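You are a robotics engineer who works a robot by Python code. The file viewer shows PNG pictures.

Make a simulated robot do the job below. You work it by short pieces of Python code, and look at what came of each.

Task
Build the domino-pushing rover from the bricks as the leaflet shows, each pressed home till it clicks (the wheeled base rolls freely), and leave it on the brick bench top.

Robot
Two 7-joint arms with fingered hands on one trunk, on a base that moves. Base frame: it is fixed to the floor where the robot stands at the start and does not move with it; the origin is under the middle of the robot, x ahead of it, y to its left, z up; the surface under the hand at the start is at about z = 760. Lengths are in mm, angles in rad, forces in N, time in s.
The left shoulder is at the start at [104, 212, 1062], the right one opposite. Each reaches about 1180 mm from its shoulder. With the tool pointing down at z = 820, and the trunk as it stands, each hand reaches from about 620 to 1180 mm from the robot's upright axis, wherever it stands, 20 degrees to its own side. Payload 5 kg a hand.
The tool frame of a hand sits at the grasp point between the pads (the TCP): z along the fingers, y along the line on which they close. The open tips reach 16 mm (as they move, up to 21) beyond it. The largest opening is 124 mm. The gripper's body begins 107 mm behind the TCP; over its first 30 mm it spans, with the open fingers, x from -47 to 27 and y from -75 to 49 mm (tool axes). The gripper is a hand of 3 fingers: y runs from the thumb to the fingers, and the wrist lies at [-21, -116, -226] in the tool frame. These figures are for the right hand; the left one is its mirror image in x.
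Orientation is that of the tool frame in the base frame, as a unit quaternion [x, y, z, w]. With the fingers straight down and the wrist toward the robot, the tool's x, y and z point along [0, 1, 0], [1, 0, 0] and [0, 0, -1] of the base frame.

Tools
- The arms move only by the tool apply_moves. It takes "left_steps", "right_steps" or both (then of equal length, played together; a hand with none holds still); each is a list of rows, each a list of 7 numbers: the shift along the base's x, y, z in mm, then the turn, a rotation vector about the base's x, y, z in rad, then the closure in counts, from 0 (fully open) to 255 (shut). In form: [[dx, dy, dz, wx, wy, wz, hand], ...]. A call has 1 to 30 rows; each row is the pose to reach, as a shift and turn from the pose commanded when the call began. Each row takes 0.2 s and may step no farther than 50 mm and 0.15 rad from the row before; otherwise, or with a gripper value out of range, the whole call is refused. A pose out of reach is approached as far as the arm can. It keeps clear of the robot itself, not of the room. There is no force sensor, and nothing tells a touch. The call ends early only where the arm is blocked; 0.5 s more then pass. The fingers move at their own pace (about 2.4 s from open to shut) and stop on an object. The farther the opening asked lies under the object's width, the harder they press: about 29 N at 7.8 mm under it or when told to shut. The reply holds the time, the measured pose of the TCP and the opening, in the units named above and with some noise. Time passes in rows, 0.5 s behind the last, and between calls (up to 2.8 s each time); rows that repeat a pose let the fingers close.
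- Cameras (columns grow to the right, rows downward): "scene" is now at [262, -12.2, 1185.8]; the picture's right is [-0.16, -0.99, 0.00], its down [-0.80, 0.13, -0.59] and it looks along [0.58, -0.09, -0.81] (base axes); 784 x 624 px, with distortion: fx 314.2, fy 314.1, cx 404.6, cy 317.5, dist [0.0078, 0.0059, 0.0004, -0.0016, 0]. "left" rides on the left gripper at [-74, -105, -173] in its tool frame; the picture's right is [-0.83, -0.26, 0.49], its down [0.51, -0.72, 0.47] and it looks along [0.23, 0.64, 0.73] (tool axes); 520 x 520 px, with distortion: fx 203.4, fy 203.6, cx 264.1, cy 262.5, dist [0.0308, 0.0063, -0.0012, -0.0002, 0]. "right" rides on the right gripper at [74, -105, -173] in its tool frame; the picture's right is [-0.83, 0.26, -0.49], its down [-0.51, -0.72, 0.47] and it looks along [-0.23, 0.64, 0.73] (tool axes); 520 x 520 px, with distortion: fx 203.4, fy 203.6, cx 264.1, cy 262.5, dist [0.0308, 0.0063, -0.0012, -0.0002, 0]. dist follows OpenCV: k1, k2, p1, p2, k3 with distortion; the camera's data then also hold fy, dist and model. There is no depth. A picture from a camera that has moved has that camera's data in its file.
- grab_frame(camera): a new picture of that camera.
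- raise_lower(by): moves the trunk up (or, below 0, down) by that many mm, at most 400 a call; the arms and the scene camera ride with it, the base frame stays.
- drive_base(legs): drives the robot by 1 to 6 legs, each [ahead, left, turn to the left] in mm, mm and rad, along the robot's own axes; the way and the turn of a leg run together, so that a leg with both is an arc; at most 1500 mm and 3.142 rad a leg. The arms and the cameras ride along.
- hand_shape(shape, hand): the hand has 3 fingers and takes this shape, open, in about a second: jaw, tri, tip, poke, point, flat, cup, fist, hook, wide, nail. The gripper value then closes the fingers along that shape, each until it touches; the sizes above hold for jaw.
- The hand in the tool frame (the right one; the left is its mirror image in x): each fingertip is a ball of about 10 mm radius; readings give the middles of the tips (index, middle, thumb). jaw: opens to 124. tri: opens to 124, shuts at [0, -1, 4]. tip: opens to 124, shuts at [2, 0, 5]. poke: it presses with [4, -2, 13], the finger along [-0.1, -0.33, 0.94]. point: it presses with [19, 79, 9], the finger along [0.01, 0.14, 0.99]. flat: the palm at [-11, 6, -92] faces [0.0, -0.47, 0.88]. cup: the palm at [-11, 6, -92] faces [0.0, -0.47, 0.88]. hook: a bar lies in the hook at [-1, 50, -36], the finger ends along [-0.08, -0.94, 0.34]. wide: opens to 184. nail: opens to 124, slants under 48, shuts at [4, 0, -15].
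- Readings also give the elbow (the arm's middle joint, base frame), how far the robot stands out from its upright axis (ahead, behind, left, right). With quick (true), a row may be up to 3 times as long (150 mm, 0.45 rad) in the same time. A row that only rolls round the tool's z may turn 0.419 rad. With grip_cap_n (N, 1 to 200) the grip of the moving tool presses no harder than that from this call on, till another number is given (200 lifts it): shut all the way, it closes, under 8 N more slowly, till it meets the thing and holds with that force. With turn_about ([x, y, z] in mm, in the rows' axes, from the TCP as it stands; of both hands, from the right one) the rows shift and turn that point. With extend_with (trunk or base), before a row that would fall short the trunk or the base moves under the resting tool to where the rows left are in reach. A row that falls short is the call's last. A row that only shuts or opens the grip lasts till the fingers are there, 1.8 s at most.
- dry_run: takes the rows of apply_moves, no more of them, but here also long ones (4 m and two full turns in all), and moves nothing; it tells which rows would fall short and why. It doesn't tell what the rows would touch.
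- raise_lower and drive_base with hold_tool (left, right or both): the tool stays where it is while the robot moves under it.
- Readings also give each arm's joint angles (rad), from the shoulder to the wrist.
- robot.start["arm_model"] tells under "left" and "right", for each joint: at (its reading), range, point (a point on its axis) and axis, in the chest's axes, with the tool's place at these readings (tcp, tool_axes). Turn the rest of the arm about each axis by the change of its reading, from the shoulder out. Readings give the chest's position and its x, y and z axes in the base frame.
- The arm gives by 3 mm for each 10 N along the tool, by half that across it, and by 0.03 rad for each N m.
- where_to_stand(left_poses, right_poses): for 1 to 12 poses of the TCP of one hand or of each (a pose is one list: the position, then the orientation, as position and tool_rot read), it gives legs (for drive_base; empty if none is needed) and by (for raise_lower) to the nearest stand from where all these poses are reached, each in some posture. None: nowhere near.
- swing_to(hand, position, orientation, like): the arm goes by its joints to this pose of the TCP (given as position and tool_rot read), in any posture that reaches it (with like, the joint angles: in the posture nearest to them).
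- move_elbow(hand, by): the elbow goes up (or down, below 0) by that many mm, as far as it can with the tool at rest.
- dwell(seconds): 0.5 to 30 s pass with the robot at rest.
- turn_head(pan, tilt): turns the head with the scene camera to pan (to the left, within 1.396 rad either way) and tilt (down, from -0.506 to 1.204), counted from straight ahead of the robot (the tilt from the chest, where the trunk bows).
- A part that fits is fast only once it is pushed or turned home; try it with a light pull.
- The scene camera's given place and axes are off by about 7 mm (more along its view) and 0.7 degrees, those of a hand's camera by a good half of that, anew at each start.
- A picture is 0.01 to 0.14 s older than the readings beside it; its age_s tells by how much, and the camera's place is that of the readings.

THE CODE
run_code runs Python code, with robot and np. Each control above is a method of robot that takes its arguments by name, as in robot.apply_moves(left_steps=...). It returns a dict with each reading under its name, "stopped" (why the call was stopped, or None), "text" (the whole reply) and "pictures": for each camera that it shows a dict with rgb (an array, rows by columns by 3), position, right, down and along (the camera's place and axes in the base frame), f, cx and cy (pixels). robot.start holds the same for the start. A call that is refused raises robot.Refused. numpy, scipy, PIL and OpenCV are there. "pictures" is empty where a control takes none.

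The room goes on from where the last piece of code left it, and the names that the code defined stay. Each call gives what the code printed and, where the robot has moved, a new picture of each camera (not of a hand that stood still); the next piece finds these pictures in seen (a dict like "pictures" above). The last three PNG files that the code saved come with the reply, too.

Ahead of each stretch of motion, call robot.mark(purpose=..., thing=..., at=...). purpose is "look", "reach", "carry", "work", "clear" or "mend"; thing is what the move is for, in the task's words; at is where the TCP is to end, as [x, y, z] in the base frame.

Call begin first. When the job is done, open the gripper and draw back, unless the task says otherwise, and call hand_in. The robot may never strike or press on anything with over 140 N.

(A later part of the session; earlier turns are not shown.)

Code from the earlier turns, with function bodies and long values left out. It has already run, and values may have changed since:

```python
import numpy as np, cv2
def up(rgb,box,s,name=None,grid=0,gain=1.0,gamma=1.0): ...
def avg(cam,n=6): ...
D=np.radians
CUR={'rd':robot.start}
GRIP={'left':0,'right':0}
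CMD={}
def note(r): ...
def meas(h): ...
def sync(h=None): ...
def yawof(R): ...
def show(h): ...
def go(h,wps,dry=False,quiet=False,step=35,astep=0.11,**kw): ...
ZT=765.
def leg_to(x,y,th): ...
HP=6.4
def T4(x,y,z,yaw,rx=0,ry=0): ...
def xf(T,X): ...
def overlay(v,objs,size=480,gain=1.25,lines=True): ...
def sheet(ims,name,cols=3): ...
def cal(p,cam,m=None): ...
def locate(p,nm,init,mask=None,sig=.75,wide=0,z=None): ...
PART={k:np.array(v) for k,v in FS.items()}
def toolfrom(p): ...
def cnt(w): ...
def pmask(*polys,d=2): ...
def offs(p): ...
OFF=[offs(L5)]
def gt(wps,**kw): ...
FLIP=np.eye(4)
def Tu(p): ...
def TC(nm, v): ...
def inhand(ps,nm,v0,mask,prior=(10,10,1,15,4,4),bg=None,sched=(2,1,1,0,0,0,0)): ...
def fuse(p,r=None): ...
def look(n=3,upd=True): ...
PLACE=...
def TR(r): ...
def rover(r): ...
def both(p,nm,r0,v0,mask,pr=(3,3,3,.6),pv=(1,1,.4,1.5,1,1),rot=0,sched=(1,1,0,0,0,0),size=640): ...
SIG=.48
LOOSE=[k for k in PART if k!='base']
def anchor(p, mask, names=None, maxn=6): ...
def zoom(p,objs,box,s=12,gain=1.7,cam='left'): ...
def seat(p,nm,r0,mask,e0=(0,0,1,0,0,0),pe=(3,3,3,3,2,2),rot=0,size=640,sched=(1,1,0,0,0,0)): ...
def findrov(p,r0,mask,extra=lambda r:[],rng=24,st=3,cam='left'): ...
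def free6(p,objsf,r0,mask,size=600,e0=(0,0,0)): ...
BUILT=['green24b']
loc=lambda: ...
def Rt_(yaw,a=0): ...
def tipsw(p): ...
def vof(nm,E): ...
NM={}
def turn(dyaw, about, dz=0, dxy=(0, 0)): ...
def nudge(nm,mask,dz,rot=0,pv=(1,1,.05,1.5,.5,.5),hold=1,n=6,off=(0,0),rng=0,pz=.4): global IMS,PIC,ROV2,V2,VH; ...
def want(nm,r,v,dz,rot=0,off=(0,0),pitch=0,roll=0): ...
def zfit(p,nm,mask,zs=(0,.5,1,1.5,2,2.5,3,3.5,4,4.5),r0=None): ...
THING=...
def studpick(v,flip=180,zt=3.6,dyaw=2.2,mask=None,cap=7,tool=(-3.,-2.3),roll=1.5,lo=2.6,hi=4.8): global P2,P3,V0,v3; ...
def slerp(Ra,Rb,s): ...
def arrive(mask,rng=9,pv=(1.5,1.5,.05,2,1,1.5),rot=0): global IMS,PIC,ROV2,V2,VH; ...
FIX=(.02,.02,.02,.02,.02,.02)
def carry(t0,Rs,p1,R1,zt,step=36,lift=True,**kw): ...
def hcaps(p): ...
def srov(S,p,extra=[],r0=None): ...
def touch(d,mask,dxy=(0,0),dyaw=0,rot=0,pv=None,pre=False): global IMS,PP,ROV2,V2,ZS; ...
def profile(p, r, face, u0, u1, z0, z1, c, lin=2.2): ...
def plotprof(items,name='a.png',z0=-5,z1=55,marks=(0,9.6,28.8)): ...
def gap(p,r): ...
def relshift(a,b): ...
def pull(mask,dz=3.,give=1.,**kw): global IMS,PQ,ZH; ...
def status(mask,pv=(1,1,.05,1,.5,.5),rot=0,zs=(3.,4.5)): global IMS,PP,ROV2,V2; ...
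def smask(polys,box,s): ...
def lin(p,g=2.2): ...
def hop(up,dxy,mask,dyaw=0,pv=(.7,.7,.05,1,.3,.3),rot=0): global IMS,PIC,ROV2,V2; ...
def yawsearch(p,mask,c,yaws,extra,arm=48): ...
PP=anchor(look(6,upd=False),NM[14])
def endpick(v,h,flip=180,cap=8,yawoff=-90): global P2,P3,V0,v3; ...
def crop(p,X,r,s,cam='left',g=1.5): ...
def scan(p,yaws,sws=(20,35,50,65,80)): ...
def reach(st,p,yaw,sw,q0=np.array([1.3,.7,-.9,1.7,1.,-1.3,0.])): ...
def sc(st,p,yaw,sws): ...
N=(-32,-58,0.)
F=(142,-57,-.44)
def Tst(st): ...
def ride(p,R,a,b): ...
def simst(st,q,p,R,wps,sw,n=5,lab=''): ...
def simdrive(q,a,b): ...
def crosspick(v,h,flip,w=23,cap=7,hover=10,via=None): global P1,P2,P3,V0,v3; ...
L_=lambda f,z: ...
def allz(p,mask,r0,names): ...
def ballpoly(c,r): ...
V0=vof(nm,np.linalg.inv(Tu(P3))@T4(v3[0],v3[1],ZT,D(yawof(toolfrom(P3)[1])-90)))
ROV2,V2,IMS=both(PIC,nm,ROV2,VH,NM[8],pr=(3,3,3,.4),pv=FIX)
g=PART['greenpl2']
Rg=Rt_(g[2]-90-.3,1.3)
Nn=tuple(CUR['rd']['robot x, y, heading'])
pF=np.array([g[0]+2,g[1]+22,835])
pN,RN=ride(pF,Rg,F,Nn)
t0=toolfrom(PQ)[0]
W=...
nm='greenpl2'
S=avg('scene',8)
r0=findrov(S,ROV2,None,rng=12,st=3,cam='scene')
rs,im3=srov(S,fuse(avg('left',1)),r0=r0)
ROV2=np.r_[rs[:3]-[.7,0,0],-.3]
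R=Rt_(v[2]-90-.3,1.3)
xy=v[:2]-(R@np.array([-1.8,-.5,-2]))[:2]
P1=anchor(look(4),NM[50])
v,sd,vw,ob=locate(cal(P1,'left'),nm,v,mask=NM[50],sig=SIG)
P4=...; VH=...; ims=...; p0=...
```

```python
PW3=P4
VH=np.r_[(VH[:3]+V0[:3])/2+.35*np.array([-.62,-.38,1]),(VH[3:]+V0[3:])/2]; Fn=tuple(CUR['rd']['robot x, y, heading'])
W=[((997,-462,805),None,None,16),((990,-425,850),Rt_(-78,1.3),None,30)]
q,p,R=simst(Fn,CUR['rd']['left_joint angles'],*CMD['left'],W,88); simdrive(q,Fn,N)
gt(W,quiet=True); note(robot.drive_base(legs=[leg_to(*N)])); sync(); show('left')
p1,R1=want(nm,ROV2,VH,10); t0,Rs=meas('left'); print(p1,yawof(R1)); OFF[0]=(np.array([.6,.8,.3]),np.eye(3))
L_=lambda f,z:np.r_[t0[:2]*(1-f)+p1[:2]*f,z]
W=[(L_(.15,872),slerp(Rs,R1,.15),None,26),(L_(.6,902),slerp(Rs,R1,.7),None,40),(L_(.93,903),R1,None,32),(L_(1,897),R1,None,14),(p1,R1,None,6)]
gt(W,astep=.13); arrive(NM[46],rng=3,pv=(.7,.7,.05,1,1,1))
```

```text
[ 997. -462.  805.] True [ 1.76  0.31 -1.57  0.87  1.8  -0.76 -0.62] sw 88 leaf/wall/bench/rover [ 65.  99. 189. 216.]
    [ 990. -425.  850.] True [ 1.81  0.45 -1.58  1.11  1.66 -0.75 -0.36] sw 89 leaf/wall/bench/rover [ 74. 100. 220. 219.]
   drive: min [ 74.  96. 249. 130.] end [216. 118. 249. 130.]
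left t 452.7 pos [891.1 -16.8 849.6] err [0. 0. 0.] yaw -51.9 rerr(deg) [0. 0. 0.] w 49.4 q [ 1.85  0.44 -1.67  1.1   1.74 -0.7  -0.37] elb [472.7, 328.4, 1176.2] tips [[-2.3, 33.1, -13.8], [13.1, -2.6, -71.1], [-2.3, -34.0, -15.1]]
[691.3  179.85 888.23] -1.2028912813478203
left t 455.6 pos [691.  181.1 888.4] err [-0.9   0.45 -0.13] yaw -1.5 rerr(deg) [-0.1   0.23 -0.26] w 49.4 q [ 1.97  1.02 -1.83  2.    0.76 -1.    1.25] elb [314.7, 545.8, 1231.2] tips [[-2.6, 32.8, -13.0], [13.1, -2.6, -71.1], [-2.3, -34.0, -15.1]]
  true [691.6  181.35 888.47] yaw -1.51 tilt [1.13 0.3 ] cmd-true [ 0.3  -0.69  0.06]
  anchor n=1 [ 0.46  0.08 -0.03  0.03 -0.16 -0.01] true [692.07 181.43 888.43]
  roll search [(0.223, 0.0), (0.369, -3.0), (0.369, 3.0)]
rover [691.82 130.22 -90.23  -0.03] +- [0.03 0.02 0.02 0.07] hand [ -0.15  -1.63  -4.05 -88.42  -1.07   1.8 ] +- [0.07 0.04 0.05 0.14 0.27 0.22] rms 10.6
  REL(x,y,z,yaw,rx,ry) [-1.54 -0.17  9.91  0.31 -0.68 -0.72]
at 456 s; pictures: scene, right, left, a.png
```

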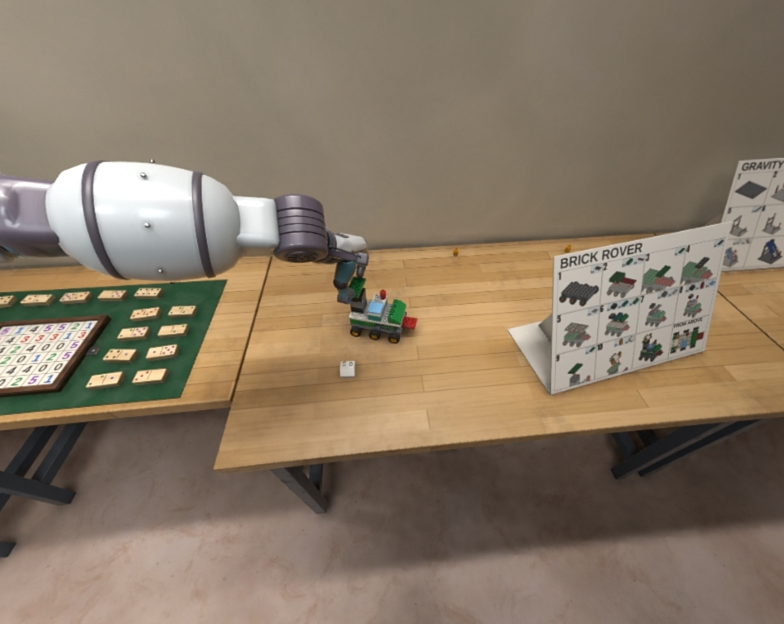

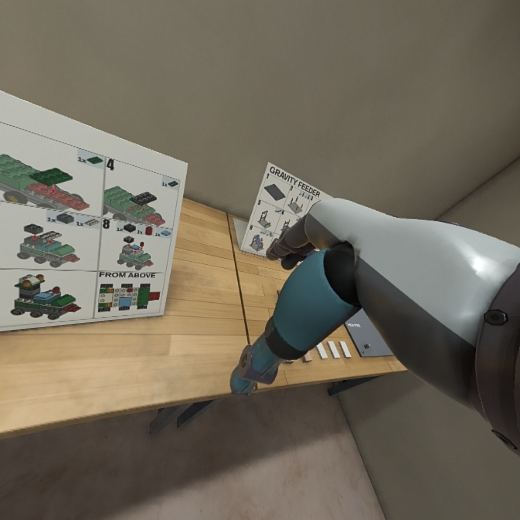

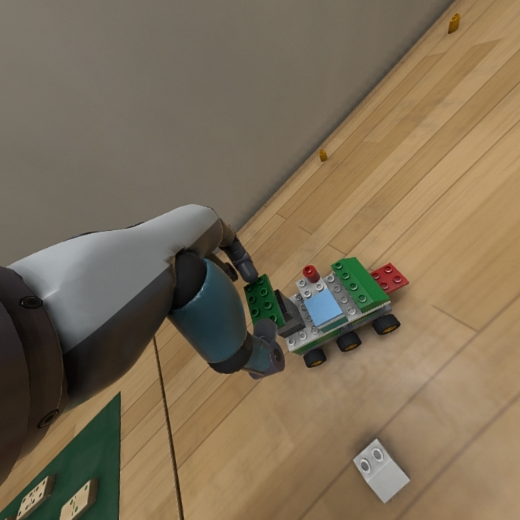

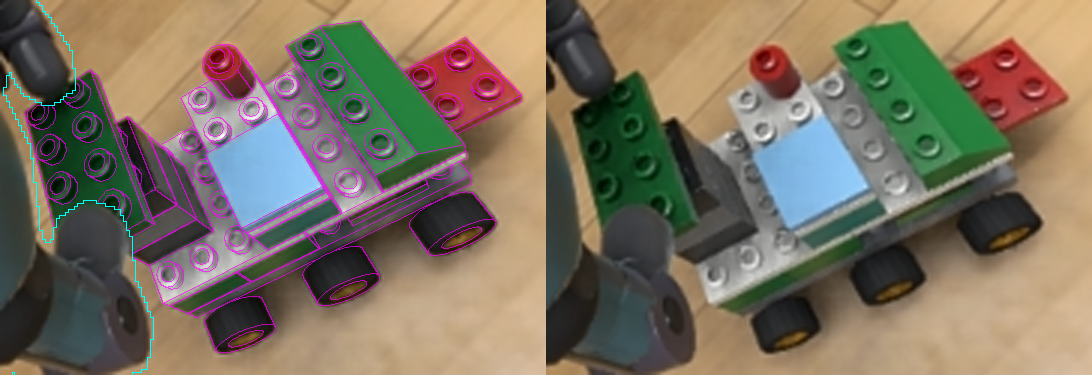

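```python
VH=.75*V2+.25*VH
e=nudge(nm,NM[46],5.6,hold=0,pv=(.7,.7,.05,1,.7,.7),pz=.4,n=8,off=(-.2,0)); print(e); sheet(IMS,'a.png',2)
```

```text
true [692.08 179.21 884.87] yaw -1.48 tilt [1.8  0.97] cmd-true [-0.12  0.03 -0.64]
  anchor n=1 [ 1.    0.31 -0.03  0.1  -0.28 -0.09] true [693.07 179.51 884.84]
rover [691.87 130.09 -90.24   0.1 ] +- [0.03 0.02 0.02 0.06] hand [ -0.17  -1.72  -4.04 -88.43  -0.94   1.86] +- [0.07 0.04 0.05 0.14 0.26 0.21] rms 10.9
  REL(x,y,z,yaw,rx,ry) [ 0.26  0.81  6.18  0.35 -0.06  0.08]
[ 0.24  0.84  6.18  0.29 -0.02  0.08]
at 456 s; pictures: scene, left, a.png
```

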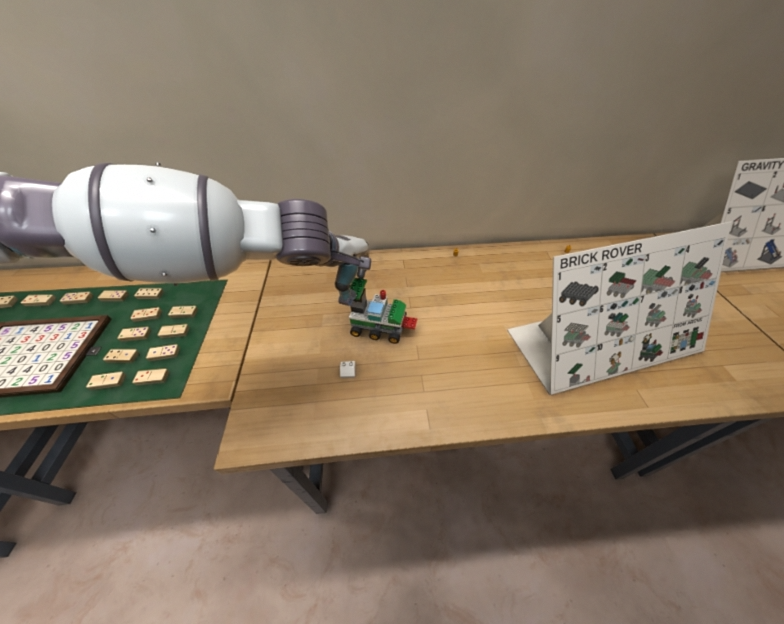

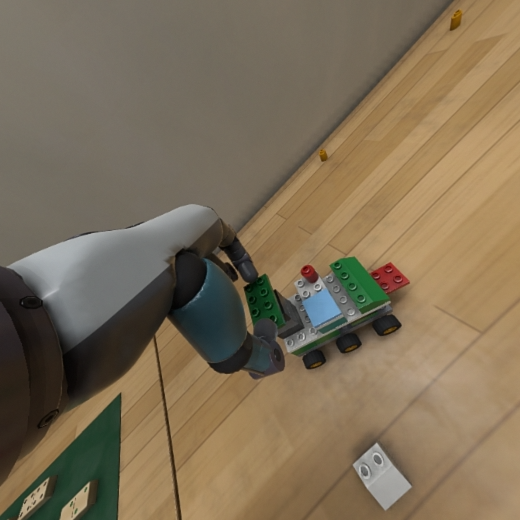

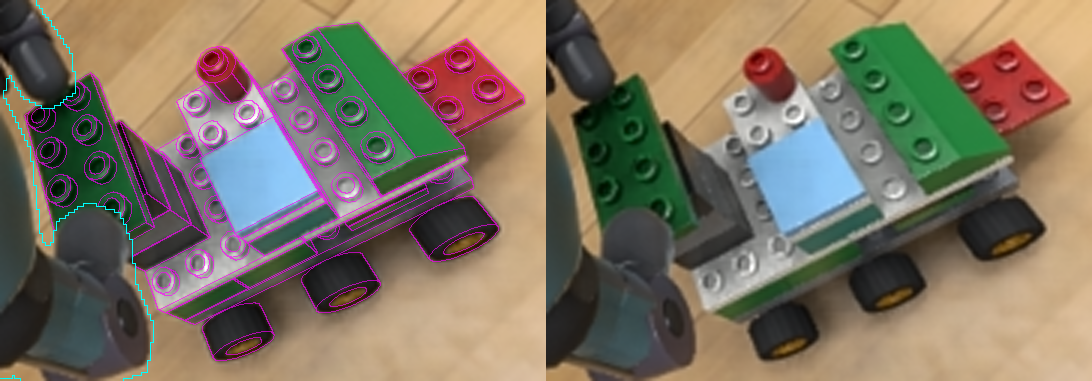

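```python
touch(5.0,NM[46],dxy=(-.25,-.7),dyaw=-.25,pv=(.5,.5,.05,.7,.7,.7),pre=True)
```

```text
true [690.53 179.2  883.24] yaw -1.52 tilt [1.93 0.97] cmd-true [ 0.73  0.29 -4.01]
  anchor n=1 [ 1.1   0.18 -0.05  0.06 -0.3  -0.04] true [691.63 179.37 883.18]
rover [691.7  130.48 -90.25  -0.36] +- [0.03 0.02 0.02 0.06] hand [  0.49  -1.27  -4.02 -88.65   1.67   1.74] +- [0.07 0.04 0.05 0.13 0.28 0.21] rms 10.7
  REL(x,y,z,yaw,rx,ry) [0.23 0.21 5.04 0.14 0.25 2.68]
   force about 7 N
rover [691.63 130.48 -90.26  -0.19] SEAT greenpl2 [-0.43  1.48  3.01 -0.    0.1   0.18] +- [0.06 0.08 0.02 0.15 0.09 0.1 ] rms 11.0
rover [691.66 130.48 -90.25  -0.27] SEAT greenpl2 [0.16 0.49 4.51 0.17 0.06 0.19] +- [0.06 0.08 0.02 0.15 0.09 0.1 ] rms 10.9
at 458 s; pictures: scene, a.png
```

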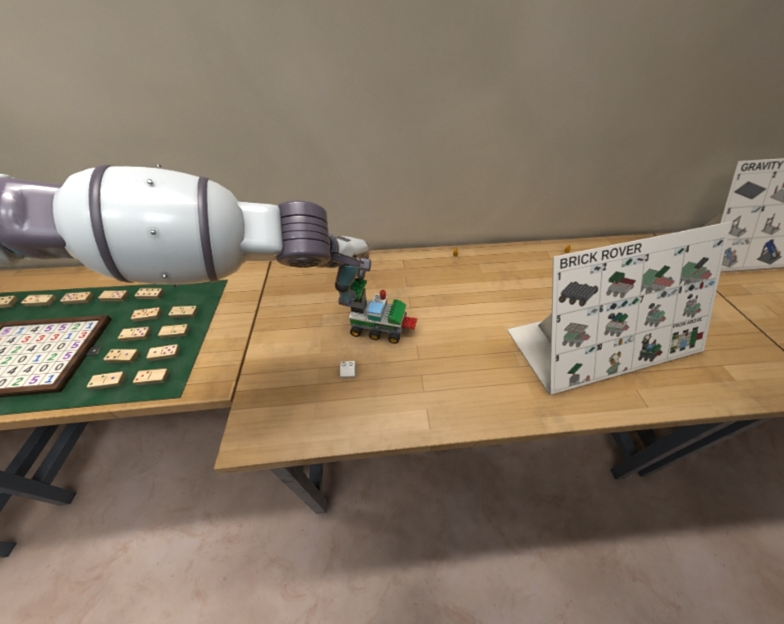

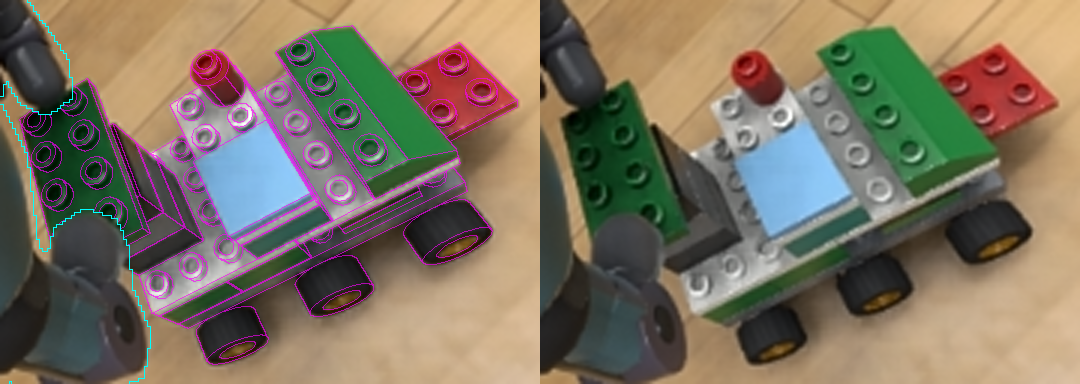

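```python
PIC=PP; VH=V2.copy()
pa,Ra=turn(0,xf(TR(ROV2),PLACE[nm]),0,(0,-.5)); pb,Rb=turn(0,xf(TR(ROV2),PLACE[nm]),0,(0,-1.0))
go('left',[(pa,Ra,None),(pb,Rb,None),(None,None,None)],quiet=True)
status(NM[46],pv=(.7,.7,.05,1,1.5,1)); x,im=free6(PP,loc(),ROV2,NM[46]|pmask([(243,280),(270,270),(292,325),(255,335)]))
```

```text
true [690.09 179.63 882.97] yaw -1.47 tilt [2.04 0.95] cmd-true [ 0.17 -0.14 -3.75]
  anchor n=1 [ 0.98  0.25 -0.03  0.08 -0.27 -0.07] true [691.07 179.88 882.94]
rover [691.72 130.99 -90.18  -0.69] +- [0.03 0.02 0.02 0.07] hand [  0.96  -1.19  -4.01 -88.7    2.4    1.68] +- [0.07 0.04 0.05 0.13 0.29 0.2 ] rms 10.6
  REL(x,y,z,yaw,rx,ry) [0.11 0.18 5.15 0.08 0.43 3.39]
   force about 6 N, w 46.9
rover [691.61 130.97 -90.19  -0.4 ] SEAT greenpl2 [-0.55  1.47  3.01  0.01  0.1   0.18] +- [0.06 0.09 0.02 0.15 0.09 0.1 ] rms 10.9
rover [691.65 130.97 -90.18  -0.48] SEAT greenpl2 [ 0.06  0.46  4.5  -0.04  0.07  0.17] +- [0.05 0.09 0.02 0.15 0.09 0.1 ] rms 10.8
rover x,y,yaw,dz,roll,pitch [691.73 130.94 -90.2   -0.78  -0.01  -0.1 ] rms 11.3
at 459 s; pictures: scene, a.png
```

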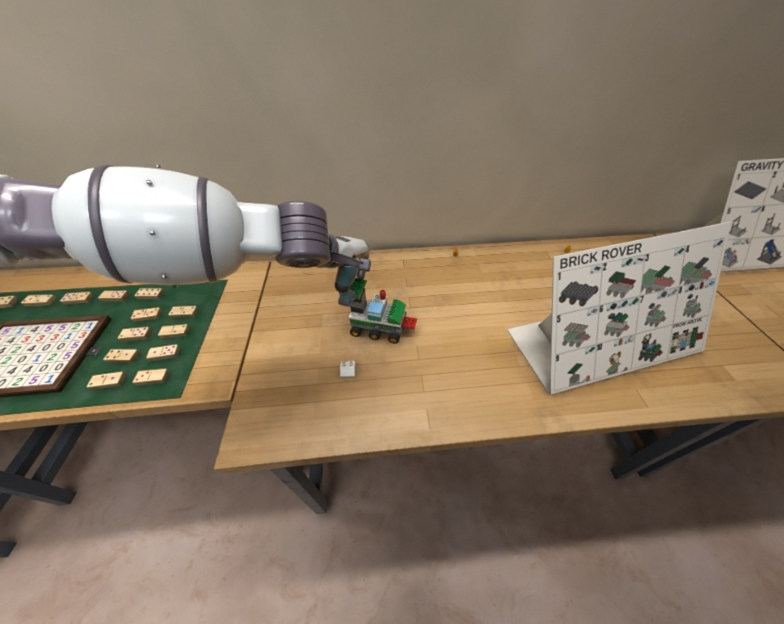

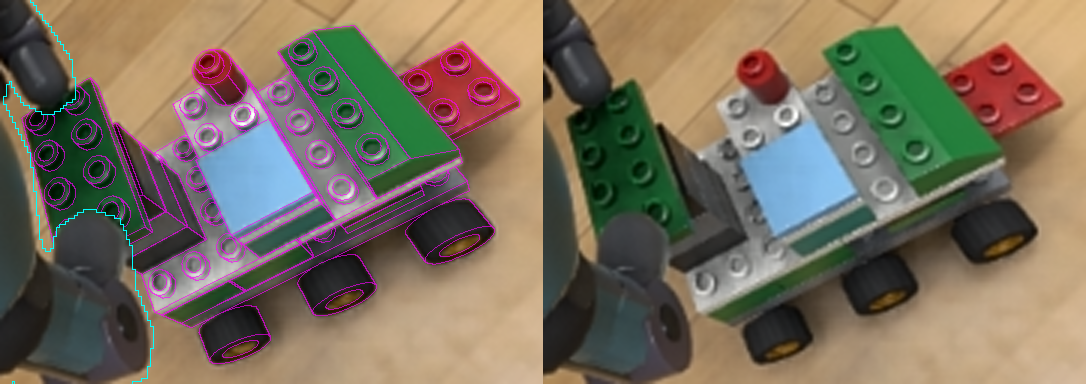

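```python
import inspect
print(nm,VH,ROV2,CMD['left'][0])
status(NM[46])
print(CUR['rd'].keys())
```

```text
greenpl2 [  0.49  -1.27  -4.02 -88.65   1.67   1.74] [691.72 130.99 -90.18  -0.69] [690.26 179.49 879.23]
  true [690.09 179.63 882.97] yaw -1.47 tilt [2.04 0.95] cmd-true [ 0.17 -0.14 -3.75]
  anchor n=1 [ 0.98  0.25 -0.03  0.08 -0.27 -0.07] true [691.07 179.88 882.94]
rover [691.71 130.99 -90.17  -0.68] +- [0.03 0.02 0.02 0.07] hand [  0.94  -1.19  -4.01 -88.68   2.2    1.71] +- [0.07 0.04 0.05 0.14 0.26 0.21] rms 10.9
  REL(x,y,z,yaw,rx,ry) [0.13 0.17 5.14 0.09 0.4  3.2 ]
   force about 6 N, w 46.9
rover [691.61 130.98 -90.19  -0.38] SEAT greenpl2 [-0.55  1.46  3.01 -0.03  0.11  0.18] +- [0.06 0.09 0.02 0.15 0.09 0.1 ] rms 11.1
rover [691.65 130.98 -90.18  -0.5 ] SEAT greenpl2 [ 0.05  0.47  4.5  -0.03  0.06  0.16] +- [0.05 0.09 0.02 0.15 0.09 0.1 ] rms 11.0
dict_keys(['stopped', 'text', 't', 'left_position', 'left_tool_rot', 'left_width', 'left_shape', 'left_fingertips', 'left_joint angles', 'left_elbow', 'right_position', 'right_tool_rot', 'right_width', 'right_shape', 'right_fingertips', 'right_joint angles', 'right_elbow', "left joints allow a turn about the tool's z of", 'trunk travel left (down, up)', 'robot x, y, heading', 'stands out', 'chest position', 'chest axes', 'head pan, tilt', 'pictures', 'cmd'])
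at 459 s; pictures: a.png
```

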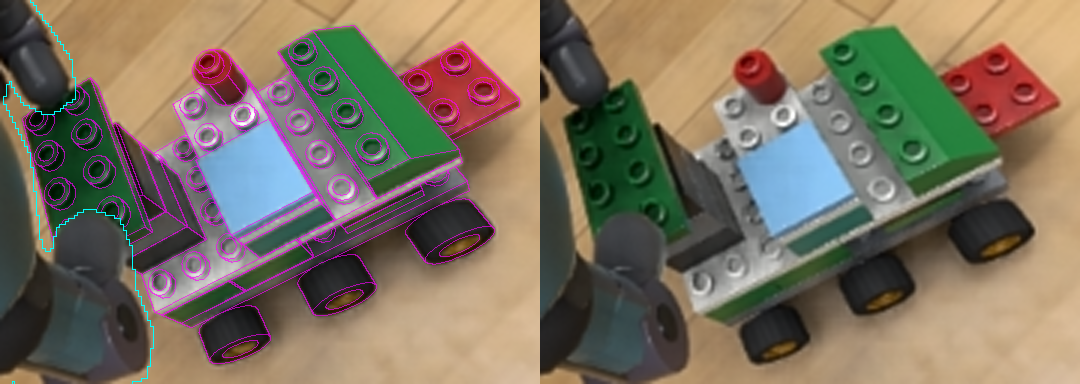

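```python
p0,R0=CMD['left']; Rr=TR(ROV2)[:3,:3]
robot.mark(purpose='work',thing=THING[nm],at=[690.,180.,879.])
r=go('left',[(p0+Rr@np.r_[0,-0.3,0.7],None,None),(p0+Rr@np.r_[0,-0.8,1.0],None,None),(None,None,None)],quiet=True)
status(NM[46])
```

```text
true [689.59 179.66 883.61] yaw -1.52 tilt [2.04 0.95] cmd-true [-0.12 -0.16 -3.38]
  anchor n=1 [ 0.87 -0.12 -0.1  -0.04 -0.28  0.08] true [690.46 179.54 883.51]
rover [691.72 130.75 -90.23  -0.08] +- [0.03 0.02 0.02 0.07] hand [  0.96  -1.21  -4.01 -88.72   2.2    1.61] +- [0.07 0.04 0.05 0.14 0.26 0.2 ] rms 10.6
  REL(x,y,z,yaw,rx,ry) [ 0.26 -0.46  5.1   0.06  0.49  3.19]
   force about 5 N, w 46.8
rover [691.69 130.76 -90.23   0.  ] SEAT greenpl2 [-0.51  0.93  3.01 -0.13  0.1   0.17] +- [0.06 0.09 0.02 0.15 0.09 0.1 ] rms 10.8
rover [691.68 130.75 -90.23   0.01] SEAT greenpl2 [ 0.18 -0.16  4.5  -0.03  0.05  0.18] +- [0.05 0.08 0.02 0.14 0.09 0.1 ] rms 10.7
at 460 s; pictures: scene, a.png
```

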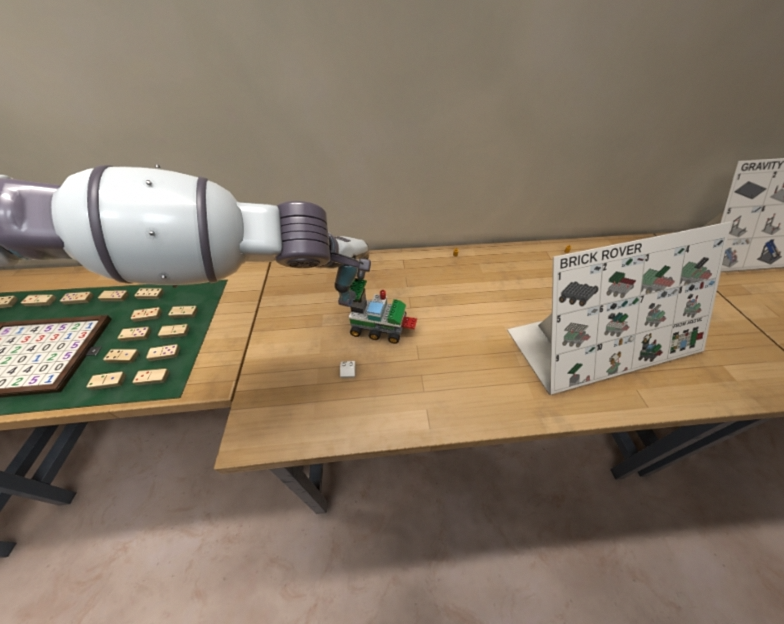

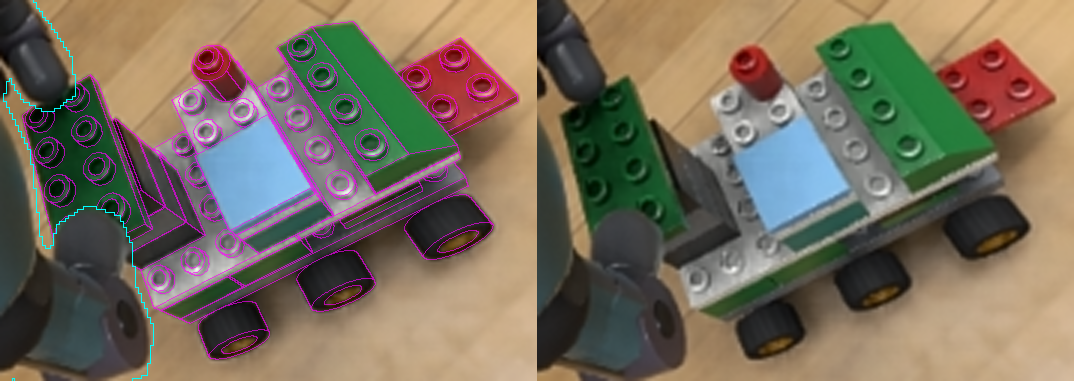

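```python
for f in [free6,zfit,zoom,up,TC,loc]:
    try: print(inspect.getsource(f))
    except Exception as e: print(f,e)
PP=anchor(look(12,upd=False),NM[46])
for z in (3.5,4.,4.5,5.):
    r_,e_,im_=seat(PP,nm,ROV2,NM[46],e0=(0,0,z,0,2,0),pe=(3,3,.02,3,4,4),sched=(1,0,0,0,0,0))
r_,e_,im_=seat(PP,nm,ROV2,NM[46],e0=(0,0,4.5,0,2,0),pe=(3,3,3,3,4,4),sched=(1,0,0,0,0,0,0,0),size=900)
sheet(im_,'a.png',2)
```

```text
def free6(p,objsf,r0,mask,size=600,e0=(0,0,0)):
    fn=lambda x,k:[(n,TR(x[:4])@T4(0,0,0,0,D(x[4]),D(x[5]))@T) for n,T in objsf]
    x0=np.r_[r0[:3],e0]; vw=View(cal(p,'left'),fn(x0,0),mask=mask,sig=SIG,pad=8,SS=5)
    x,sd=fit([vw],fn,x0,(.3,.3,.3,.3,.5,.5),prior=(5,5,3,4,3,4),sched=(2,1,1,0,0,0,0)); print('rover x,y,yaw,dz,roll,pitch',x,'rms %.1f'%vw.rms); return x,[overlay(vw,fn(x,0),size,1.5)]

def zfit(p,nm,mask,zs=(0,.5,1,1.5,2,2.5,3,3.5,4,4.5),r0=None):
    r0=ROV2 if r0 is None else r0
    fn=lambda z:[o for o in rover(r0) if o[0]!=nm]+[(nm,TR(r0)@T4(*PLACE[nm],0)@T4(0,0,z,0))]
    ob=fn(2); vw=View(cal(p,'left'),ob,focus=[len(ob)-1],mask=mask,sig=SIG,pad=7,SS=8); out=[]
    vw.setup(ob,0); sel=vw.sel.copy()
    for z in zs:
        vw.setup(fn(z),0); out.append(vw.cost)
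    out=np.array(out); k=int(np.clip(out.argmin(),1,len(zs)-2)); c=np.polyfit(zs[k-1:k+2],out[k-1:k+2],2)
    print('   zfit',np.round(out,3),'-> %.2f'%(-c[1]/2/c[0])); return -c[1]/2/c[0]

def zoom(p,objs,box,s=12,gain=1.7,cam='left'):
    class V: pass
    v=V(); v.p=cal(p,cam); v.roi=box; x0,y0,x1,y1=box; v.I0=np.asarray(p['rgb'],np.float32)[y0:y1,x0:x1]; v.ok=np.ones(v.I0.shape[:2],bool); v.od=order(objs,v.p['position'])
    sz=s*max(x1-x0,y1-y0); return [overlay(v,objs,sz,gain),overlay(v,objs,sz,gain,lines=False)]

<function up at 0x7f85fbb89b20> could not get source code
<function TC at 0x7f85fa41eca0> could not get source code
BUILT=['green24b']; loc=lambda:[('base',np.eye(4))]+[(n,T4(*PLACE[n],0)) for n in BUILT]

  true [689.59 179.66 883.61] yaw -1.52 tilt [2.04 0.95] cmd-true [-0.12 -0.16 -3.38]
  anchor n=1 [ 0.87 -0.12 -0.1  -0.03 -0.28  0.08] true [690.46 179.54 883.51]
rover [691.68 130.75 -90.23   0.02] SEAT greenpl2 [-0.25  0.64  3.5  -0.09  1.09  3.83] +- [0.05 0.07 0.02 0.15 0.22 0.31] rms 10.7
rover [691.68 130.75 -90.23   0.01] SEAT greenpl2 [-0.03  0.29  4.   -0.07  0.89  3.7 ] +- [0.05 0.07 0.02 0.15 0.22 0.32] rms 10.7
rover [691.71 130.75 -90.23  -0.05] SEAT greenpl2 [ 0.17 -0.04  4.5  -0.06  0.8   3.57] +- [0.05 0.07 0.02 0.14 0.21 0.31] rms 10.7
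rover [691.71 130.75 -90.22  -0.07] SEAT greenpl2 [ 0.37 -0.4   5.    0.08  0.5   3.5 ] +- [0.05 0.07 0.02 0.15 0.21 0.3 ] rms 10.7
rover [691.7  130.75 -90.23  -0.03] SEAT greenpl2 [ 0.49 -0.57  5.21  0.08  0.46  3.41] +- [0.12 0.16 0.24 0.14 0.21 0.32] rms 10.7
at 460 s; pictures: a.png
```

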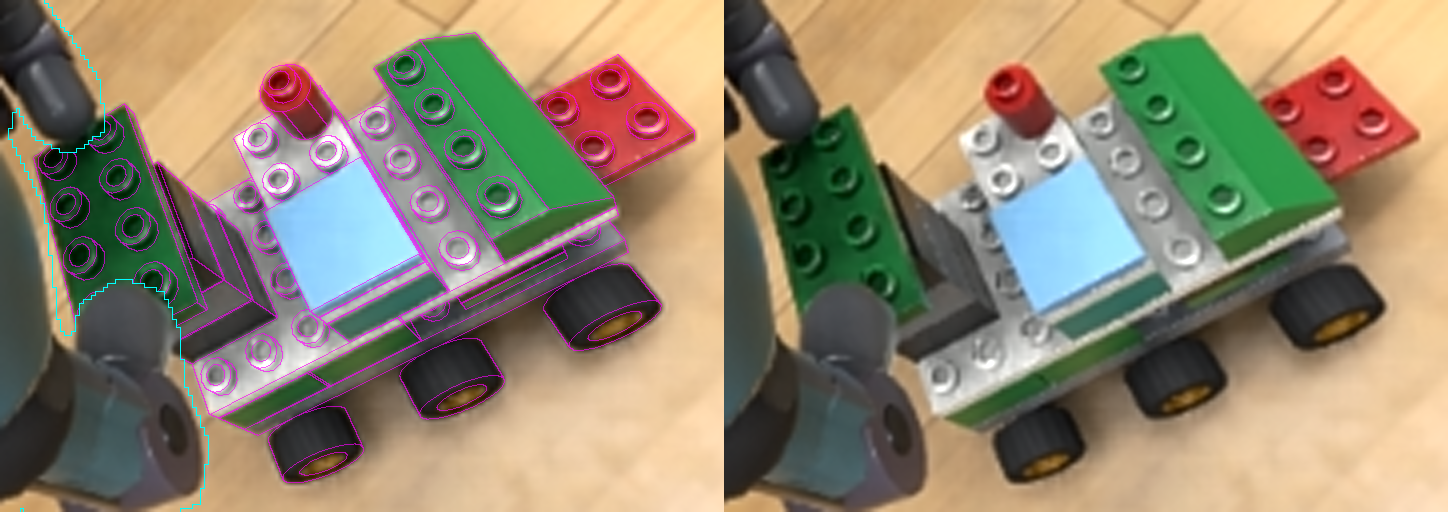

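```python
print(toolfrom(PIC)[0])
rr,vv,ii=both(PIC,nm,ROV2,np.array([-0.17,-1.72,-4.04,-88.4,-0.94,1.86]),NM[46],pr=(3,3,3,.3),pv=(2,2,2,2,4,4))
rr2,vv2,ii2=both(PP,nm,ROV2,VH,NM[46],pr=(3,3,3,.3),pv=(2,2,2,2,4,4))
sheet(ii+ii2,'a.png',2)
print(TC(nm,np.zeros(6)),FLIP, FIX)
print(CUR['rd']['left_fingertips'])
```

```text
[691.63 179.37 883.18]
rover [691.71 130.49 -90.25  -0.4 ] +- [0.03 0.02 0.02 0.06] hand [ -0.06  -1.62  -3.17 -88.46   2.18   2.22] +- [0.12 0.08 0.18 0.14 0.31 0.21] rms 10.7
  REL(x,y,z,yaw,rx,ry) [ 0.55 -0.41  5.9   0.34 -0.22  3.21]
rover [691.75 130.75 -90.23  -0.15] +- [0.03 0.02 0.02 0.07] hand [  0.54  -1.47  -3.38 -88.61   2.26   1.9 ] +- [0.16 0.11 0.24 0.14 0.31 0.22] rms 10.7
  REL(x,y,z,yaw,rx,ry) [ 0.52 -0.96  5.79  0.17  0.21  3.25]
[[1. 0. 0. 0.]
 [0. 1. 0. 0.]
 [0. 0. 1. 0.]
 [0. 0. 0. 1.]] [[ 0.  1.  0.  0.]
 [ 1.  0.  0.  0.]
 [ 0.  0. -1.  0.]
 [ 0.  0.  0.  1.]] (0.02, 0.02, 0.02, 0.02, 0.02, 0.02)
[[-3.1, 34.1, -12.5], [13.1, -2.6, -71.1], [-3.2, -33.6, -15.1]]
at 460 s; pictures: a.png
```

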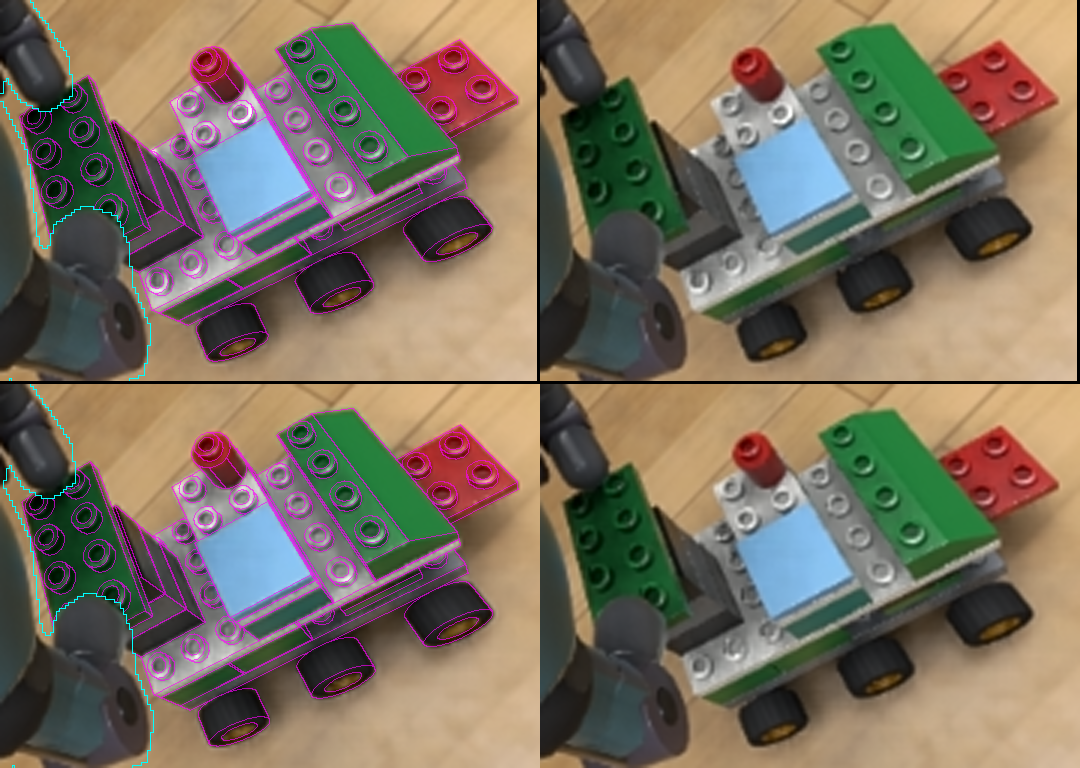

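```python
print(OFF[0][0], CMD['left'][0])
VH=np.array([0.1,-1.5,-4.0,-88.6,2.2,1.8])
p1,R1=want(nm,ROV2,VH,7.0); print(p1+OFF[0][0])
p0,R0=CMD['left']
robot.mark(purpose='mend',thing=THING[nm],at=[float(x) for x in p1])
dp,dR=OFF[0]; dp=np.r_[dp[:2],-0.5]
r=go('left',[(p0+[0,0,4.2],None,None,7),(p1+dp,dR@R1,None),(None,None,None)],quiet=True)
PIC=anchor(look(10),NM[46]); OFF[0]=offs(PIC)
ROV2=findrov(PIC,ROV2,NM[46],lambda r:[(nm,Tu(PIC)@TC(nm,VH))],rng=3,st=1.5)
ROV2,V2,IMS=both(PIC,nm,ROV2,VH,NM[46],pr=(3,3,3,.4),pv=(2,2,.05,2,3,3))
rr,vv,ii=both(PIC,nm,ROV2,V2,NM[46],pr=(3,3,3,.4),pv=(2,2,2,2,3,3))
sheet(IMS,'a.png',2)
```

```text
[-1.12 -0.27 -0.61] [689.46 179.5  880.23]
[690.71 180.01 884.74]
  true [690.02 180.27 885.81] yaw -1.44 tilt [ 1.82 -2.25] cmd-true [ 0.69 -0.25 -0.96]
  anchor n=1 [-0.08  0.4   0.07  0.12  0.06 -0.17] true [689.94 180.67 885.88]
  roll search [(0.189, 0.0), (0.245, 1.5), (0.274, -1.5), (0.348, 3.0)]
rover [691.7  130.46 -90.22  -0.5 ] +- [0.03 0.02 0.02 0.07] hand [  0.36  -1.5   -4.01 -88.28   1.47   1.93] +- [0.07 0.04 0.05 0.13 0.29 0.21] rms 10.8
  REL(x,y,z,yaw,rx,ry) [-0.62 -1.6   7.96  0.44 -0.07 -0.73]
rover [691.7  130.46 -90.21  -0.51] +- [0.03 0.02 0.02 0.07] hand [  1.    -1.09  -4.96 -88.38   1.8    1.54] +- [0.15 0.08 0.19 0.14 0.31 0.25] rms 10.8
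  REL(x,y,z,yaw,rx,ry) [-1.01 -0.9   7.01  0.35  0.33 -0.41]
at 460 s; pictures: scene, left, a.png
```

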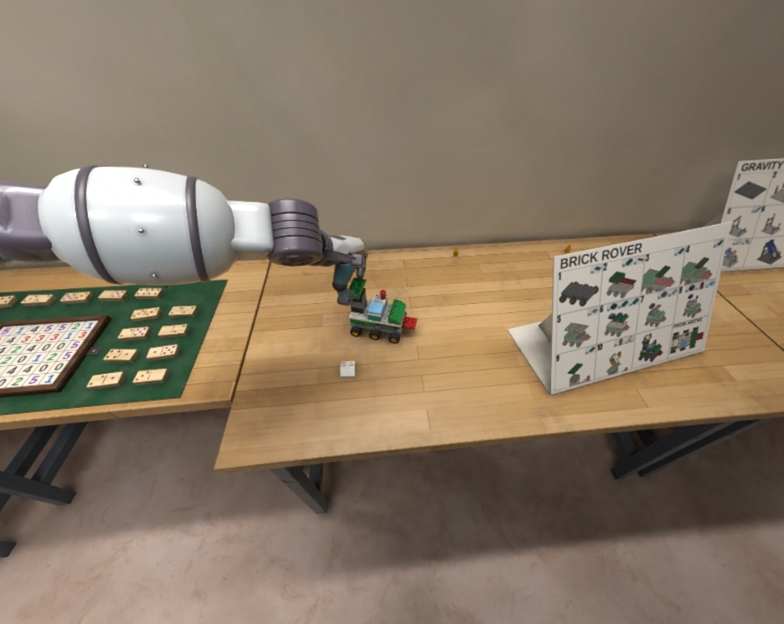

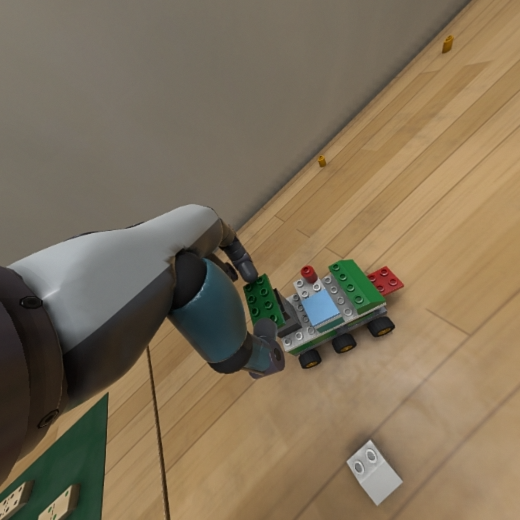

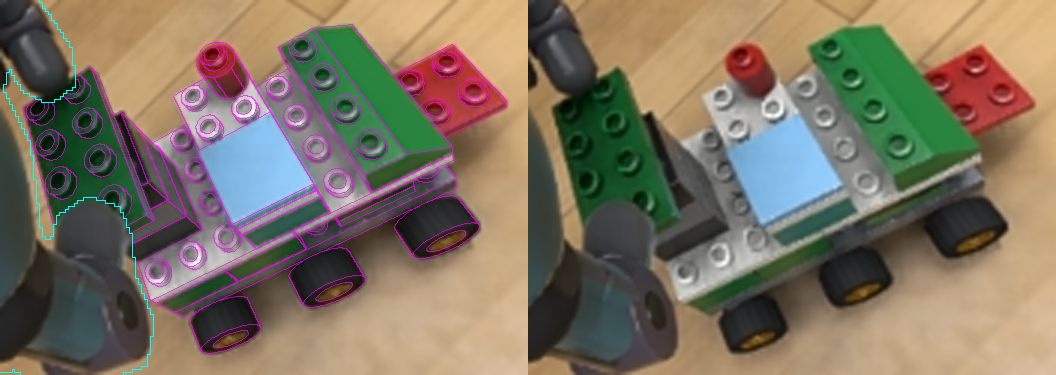

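```python
print(CUR['rd']['left_fingertips'],CUR['rd']['left_width'])
ob=rover(ROV2)+[(nm,Tu(PIC)@TC(nm,V2))]
ims=zoom(PIC,ob,(236,262,312,350),s=9,gain=2.2)
ob=rover(ROV2)+[(nm,Tu(PIC)@TC(nm,vv))]
ims2=zoom(PIC,ob,(236,262,312,350),s=9,gain=2.2)
sheet([ims[0],ims2[0],ims[1]],'a.png',3)
print(np.round(TR(ROV2),2))
```

```text
[[-3.1, 34.1, -12.5], [13.1, -2.6, -71.1], [-3.4, -33.5, -14.0]] 46.3
[[ -0.     1.     0.   691.7 ]
 [ -1.    -0.     0.   130.46]
 [  0.     0.     1.   781.19]
 [  0.     0.     0.     1.  ]]
at 460 s; pictures: none, as the robot has not moved
```

View /workdir/runs/start0/a.png

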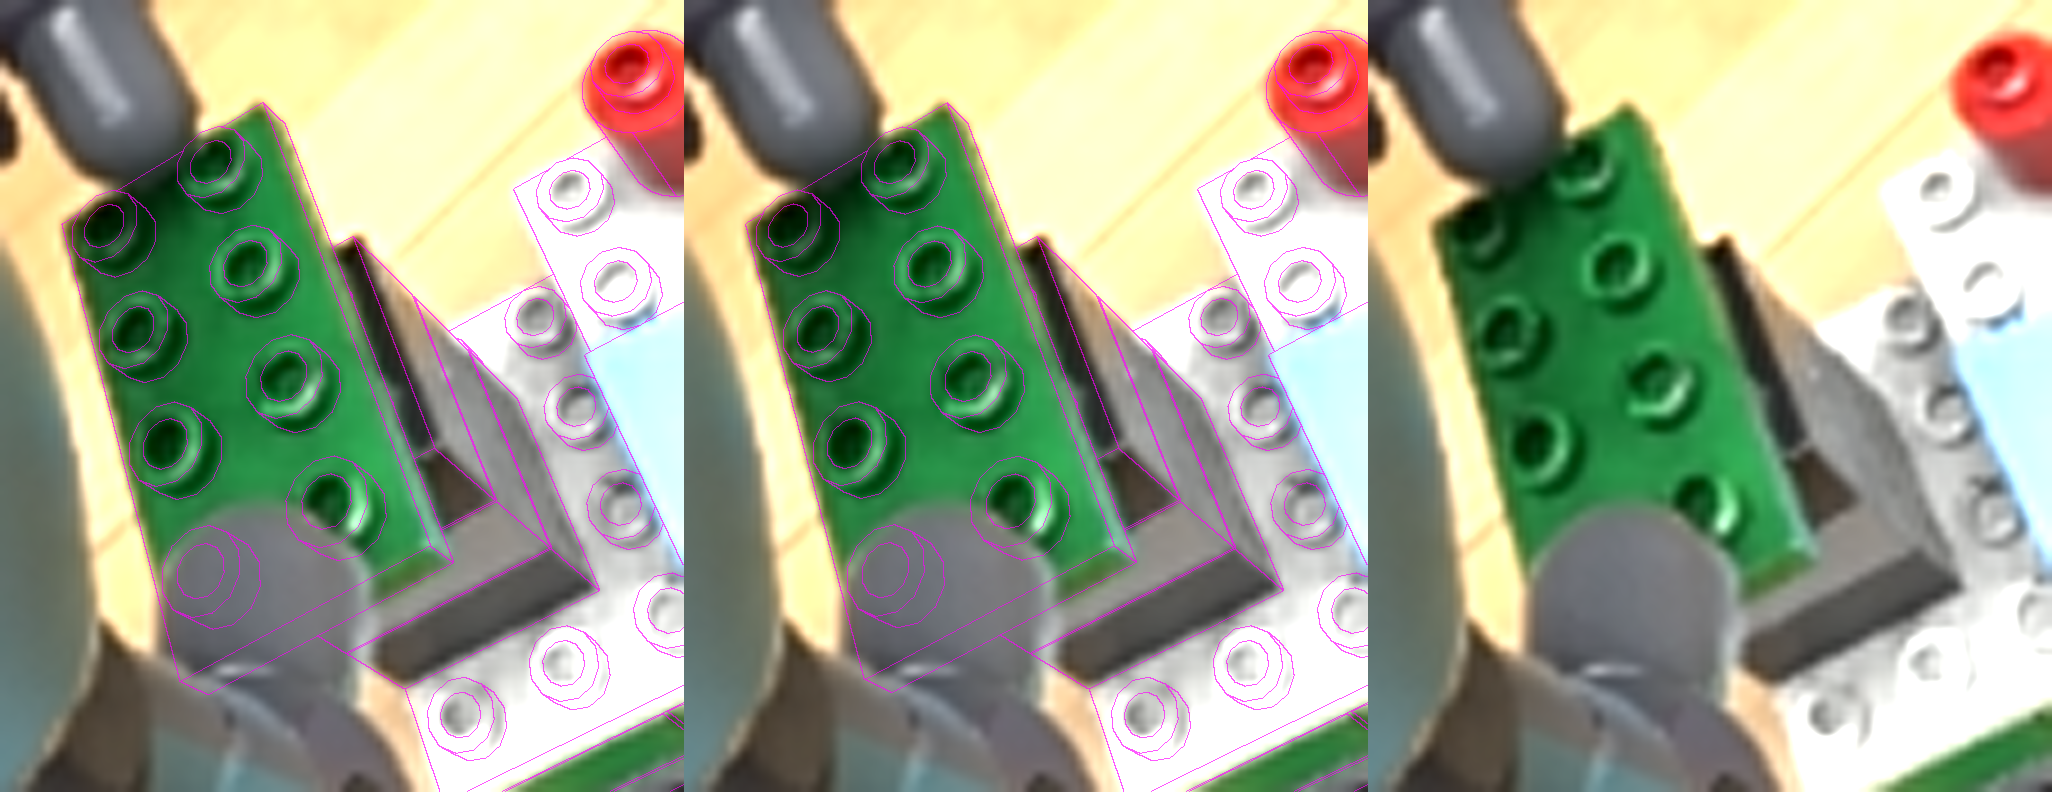

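```python
VH=np.array([0.68,-1.3,-4.5,-88.33,1.65,1.75])
robot.mark(purpose='carry',thing=THING[nm],at=[float(x) for x in want(nm,ROV2,VH,4.5)[0]])
e=nudge(nm,NM[46],5.8,pv=(.7,.7,.05,.7,.5,.5),n=10)
rr,vv,ii=both(PIC,nm,ROV2,V2,NM[46],pr=(3,3,3,.4),pv=(2,2,2,2,3,3))
sheet(IMS,'a.png',2);print(CUR['rd']['left_fingertips'])
```

```text
true [690.76 178.96 883.45] yaw -2.03 tilt [ 1.63 -1.75] cmd-true [ 1.21  0.2  -0.25]
  anchor n=1 [ 0.74  0.21 -0.03  0.07 -0.23 -0.06] true [691.51 179.17 883.42]
rover [691.62 130.34 -90.3   -0.75] +- [0.03 0.02 0.02 0.07] hand [  0.68  -1.3   -4.51 -88.35   1.8    1.76] +- [0.06 0.04 0.05 0.12 0.25 0.19] rms 10.5
  REL(x,y,z,yaw,rx,ry) [ 0.52  0.31  5.24 -0.1  -0.05  0.11]
rover [691.66 130.34 -90.31  -0.88] +- [0.03 0.02 0.02 0.06] hand [  0.57  -1.38  -4.33 -88.34   1.77   1.8 ] +- [0.13 0.08 0.17 0.12 0.29 0.21] rms 10.5
  REL(x,y,z,yaw,rx,ry) [ 0.6   0.13  5.53 -0.09 -0.09  0.08]
[[-3.1, 34.1, -12.5], [13.1, -2.6, -71.1], [-3.4, -33.5, -14.0]]
at 461 s; pictures: scene, a.png
```

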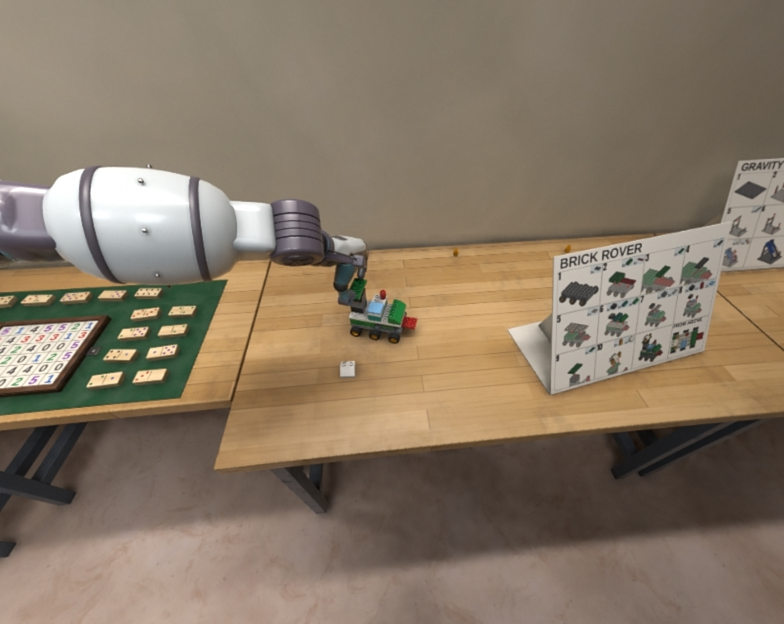

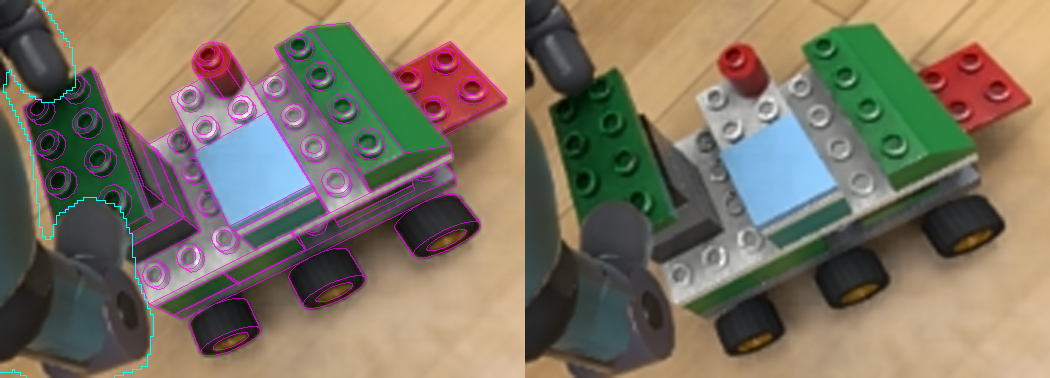

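```python
touch(4.2,NM[46],dxy=(-0.55,-0.3),pre=True,pv=(.7,.7,.5,.7,.7,.5)); print(CUR['rd']['left_fingertips'])
```

```text
true [691.39 179.6  882.63] yaw -1.95 tilt [ 1.79 -1.79] cmd-true [ 0.29  0.11 -3.63]
  anchor n=1 [ 0.43 -0.06 -0.05 -0.02 -0.16  0.04] true [691.82 179.54 882.58]
rover [691.77 130.43 -90.24  -0.44] +- [0.03 0.02 0.02 0.06] hand [  0.66  -0.7   -3.97 -89.29   2.71   1.89] +- [0.14 0.1  0.2  0.13 0.28 0.19] rms 10.9
  REL(x,y,z,yaw,rx,ry) [-0.42  0.5   4.61 -1.01 -0.01  0.98]
   force about 5 N
rover [691.66 130.43 -90.24  -0.15] SEAT greenpl2 [-0.84  1.52  3.   -1.08  0.07  0.11] +- [0.05 0.07 0.02 0.12 0.09 0.09] rms 11.0
rover [691.74 130.44 -90.25  -0.34] SEAT greenpl2 [-0.37  0.52  4.5  -1.05  0.02  0.08] +- [0.05 0.07 0.02 0.12 0.09 0.09] rms 10.9
[[-3.1, 34.1, -12.5], [13.1, -2.6, -71.1], [-2.4, -34.0, -15.5]]
at 462 s; pictures: scene, a.png
```

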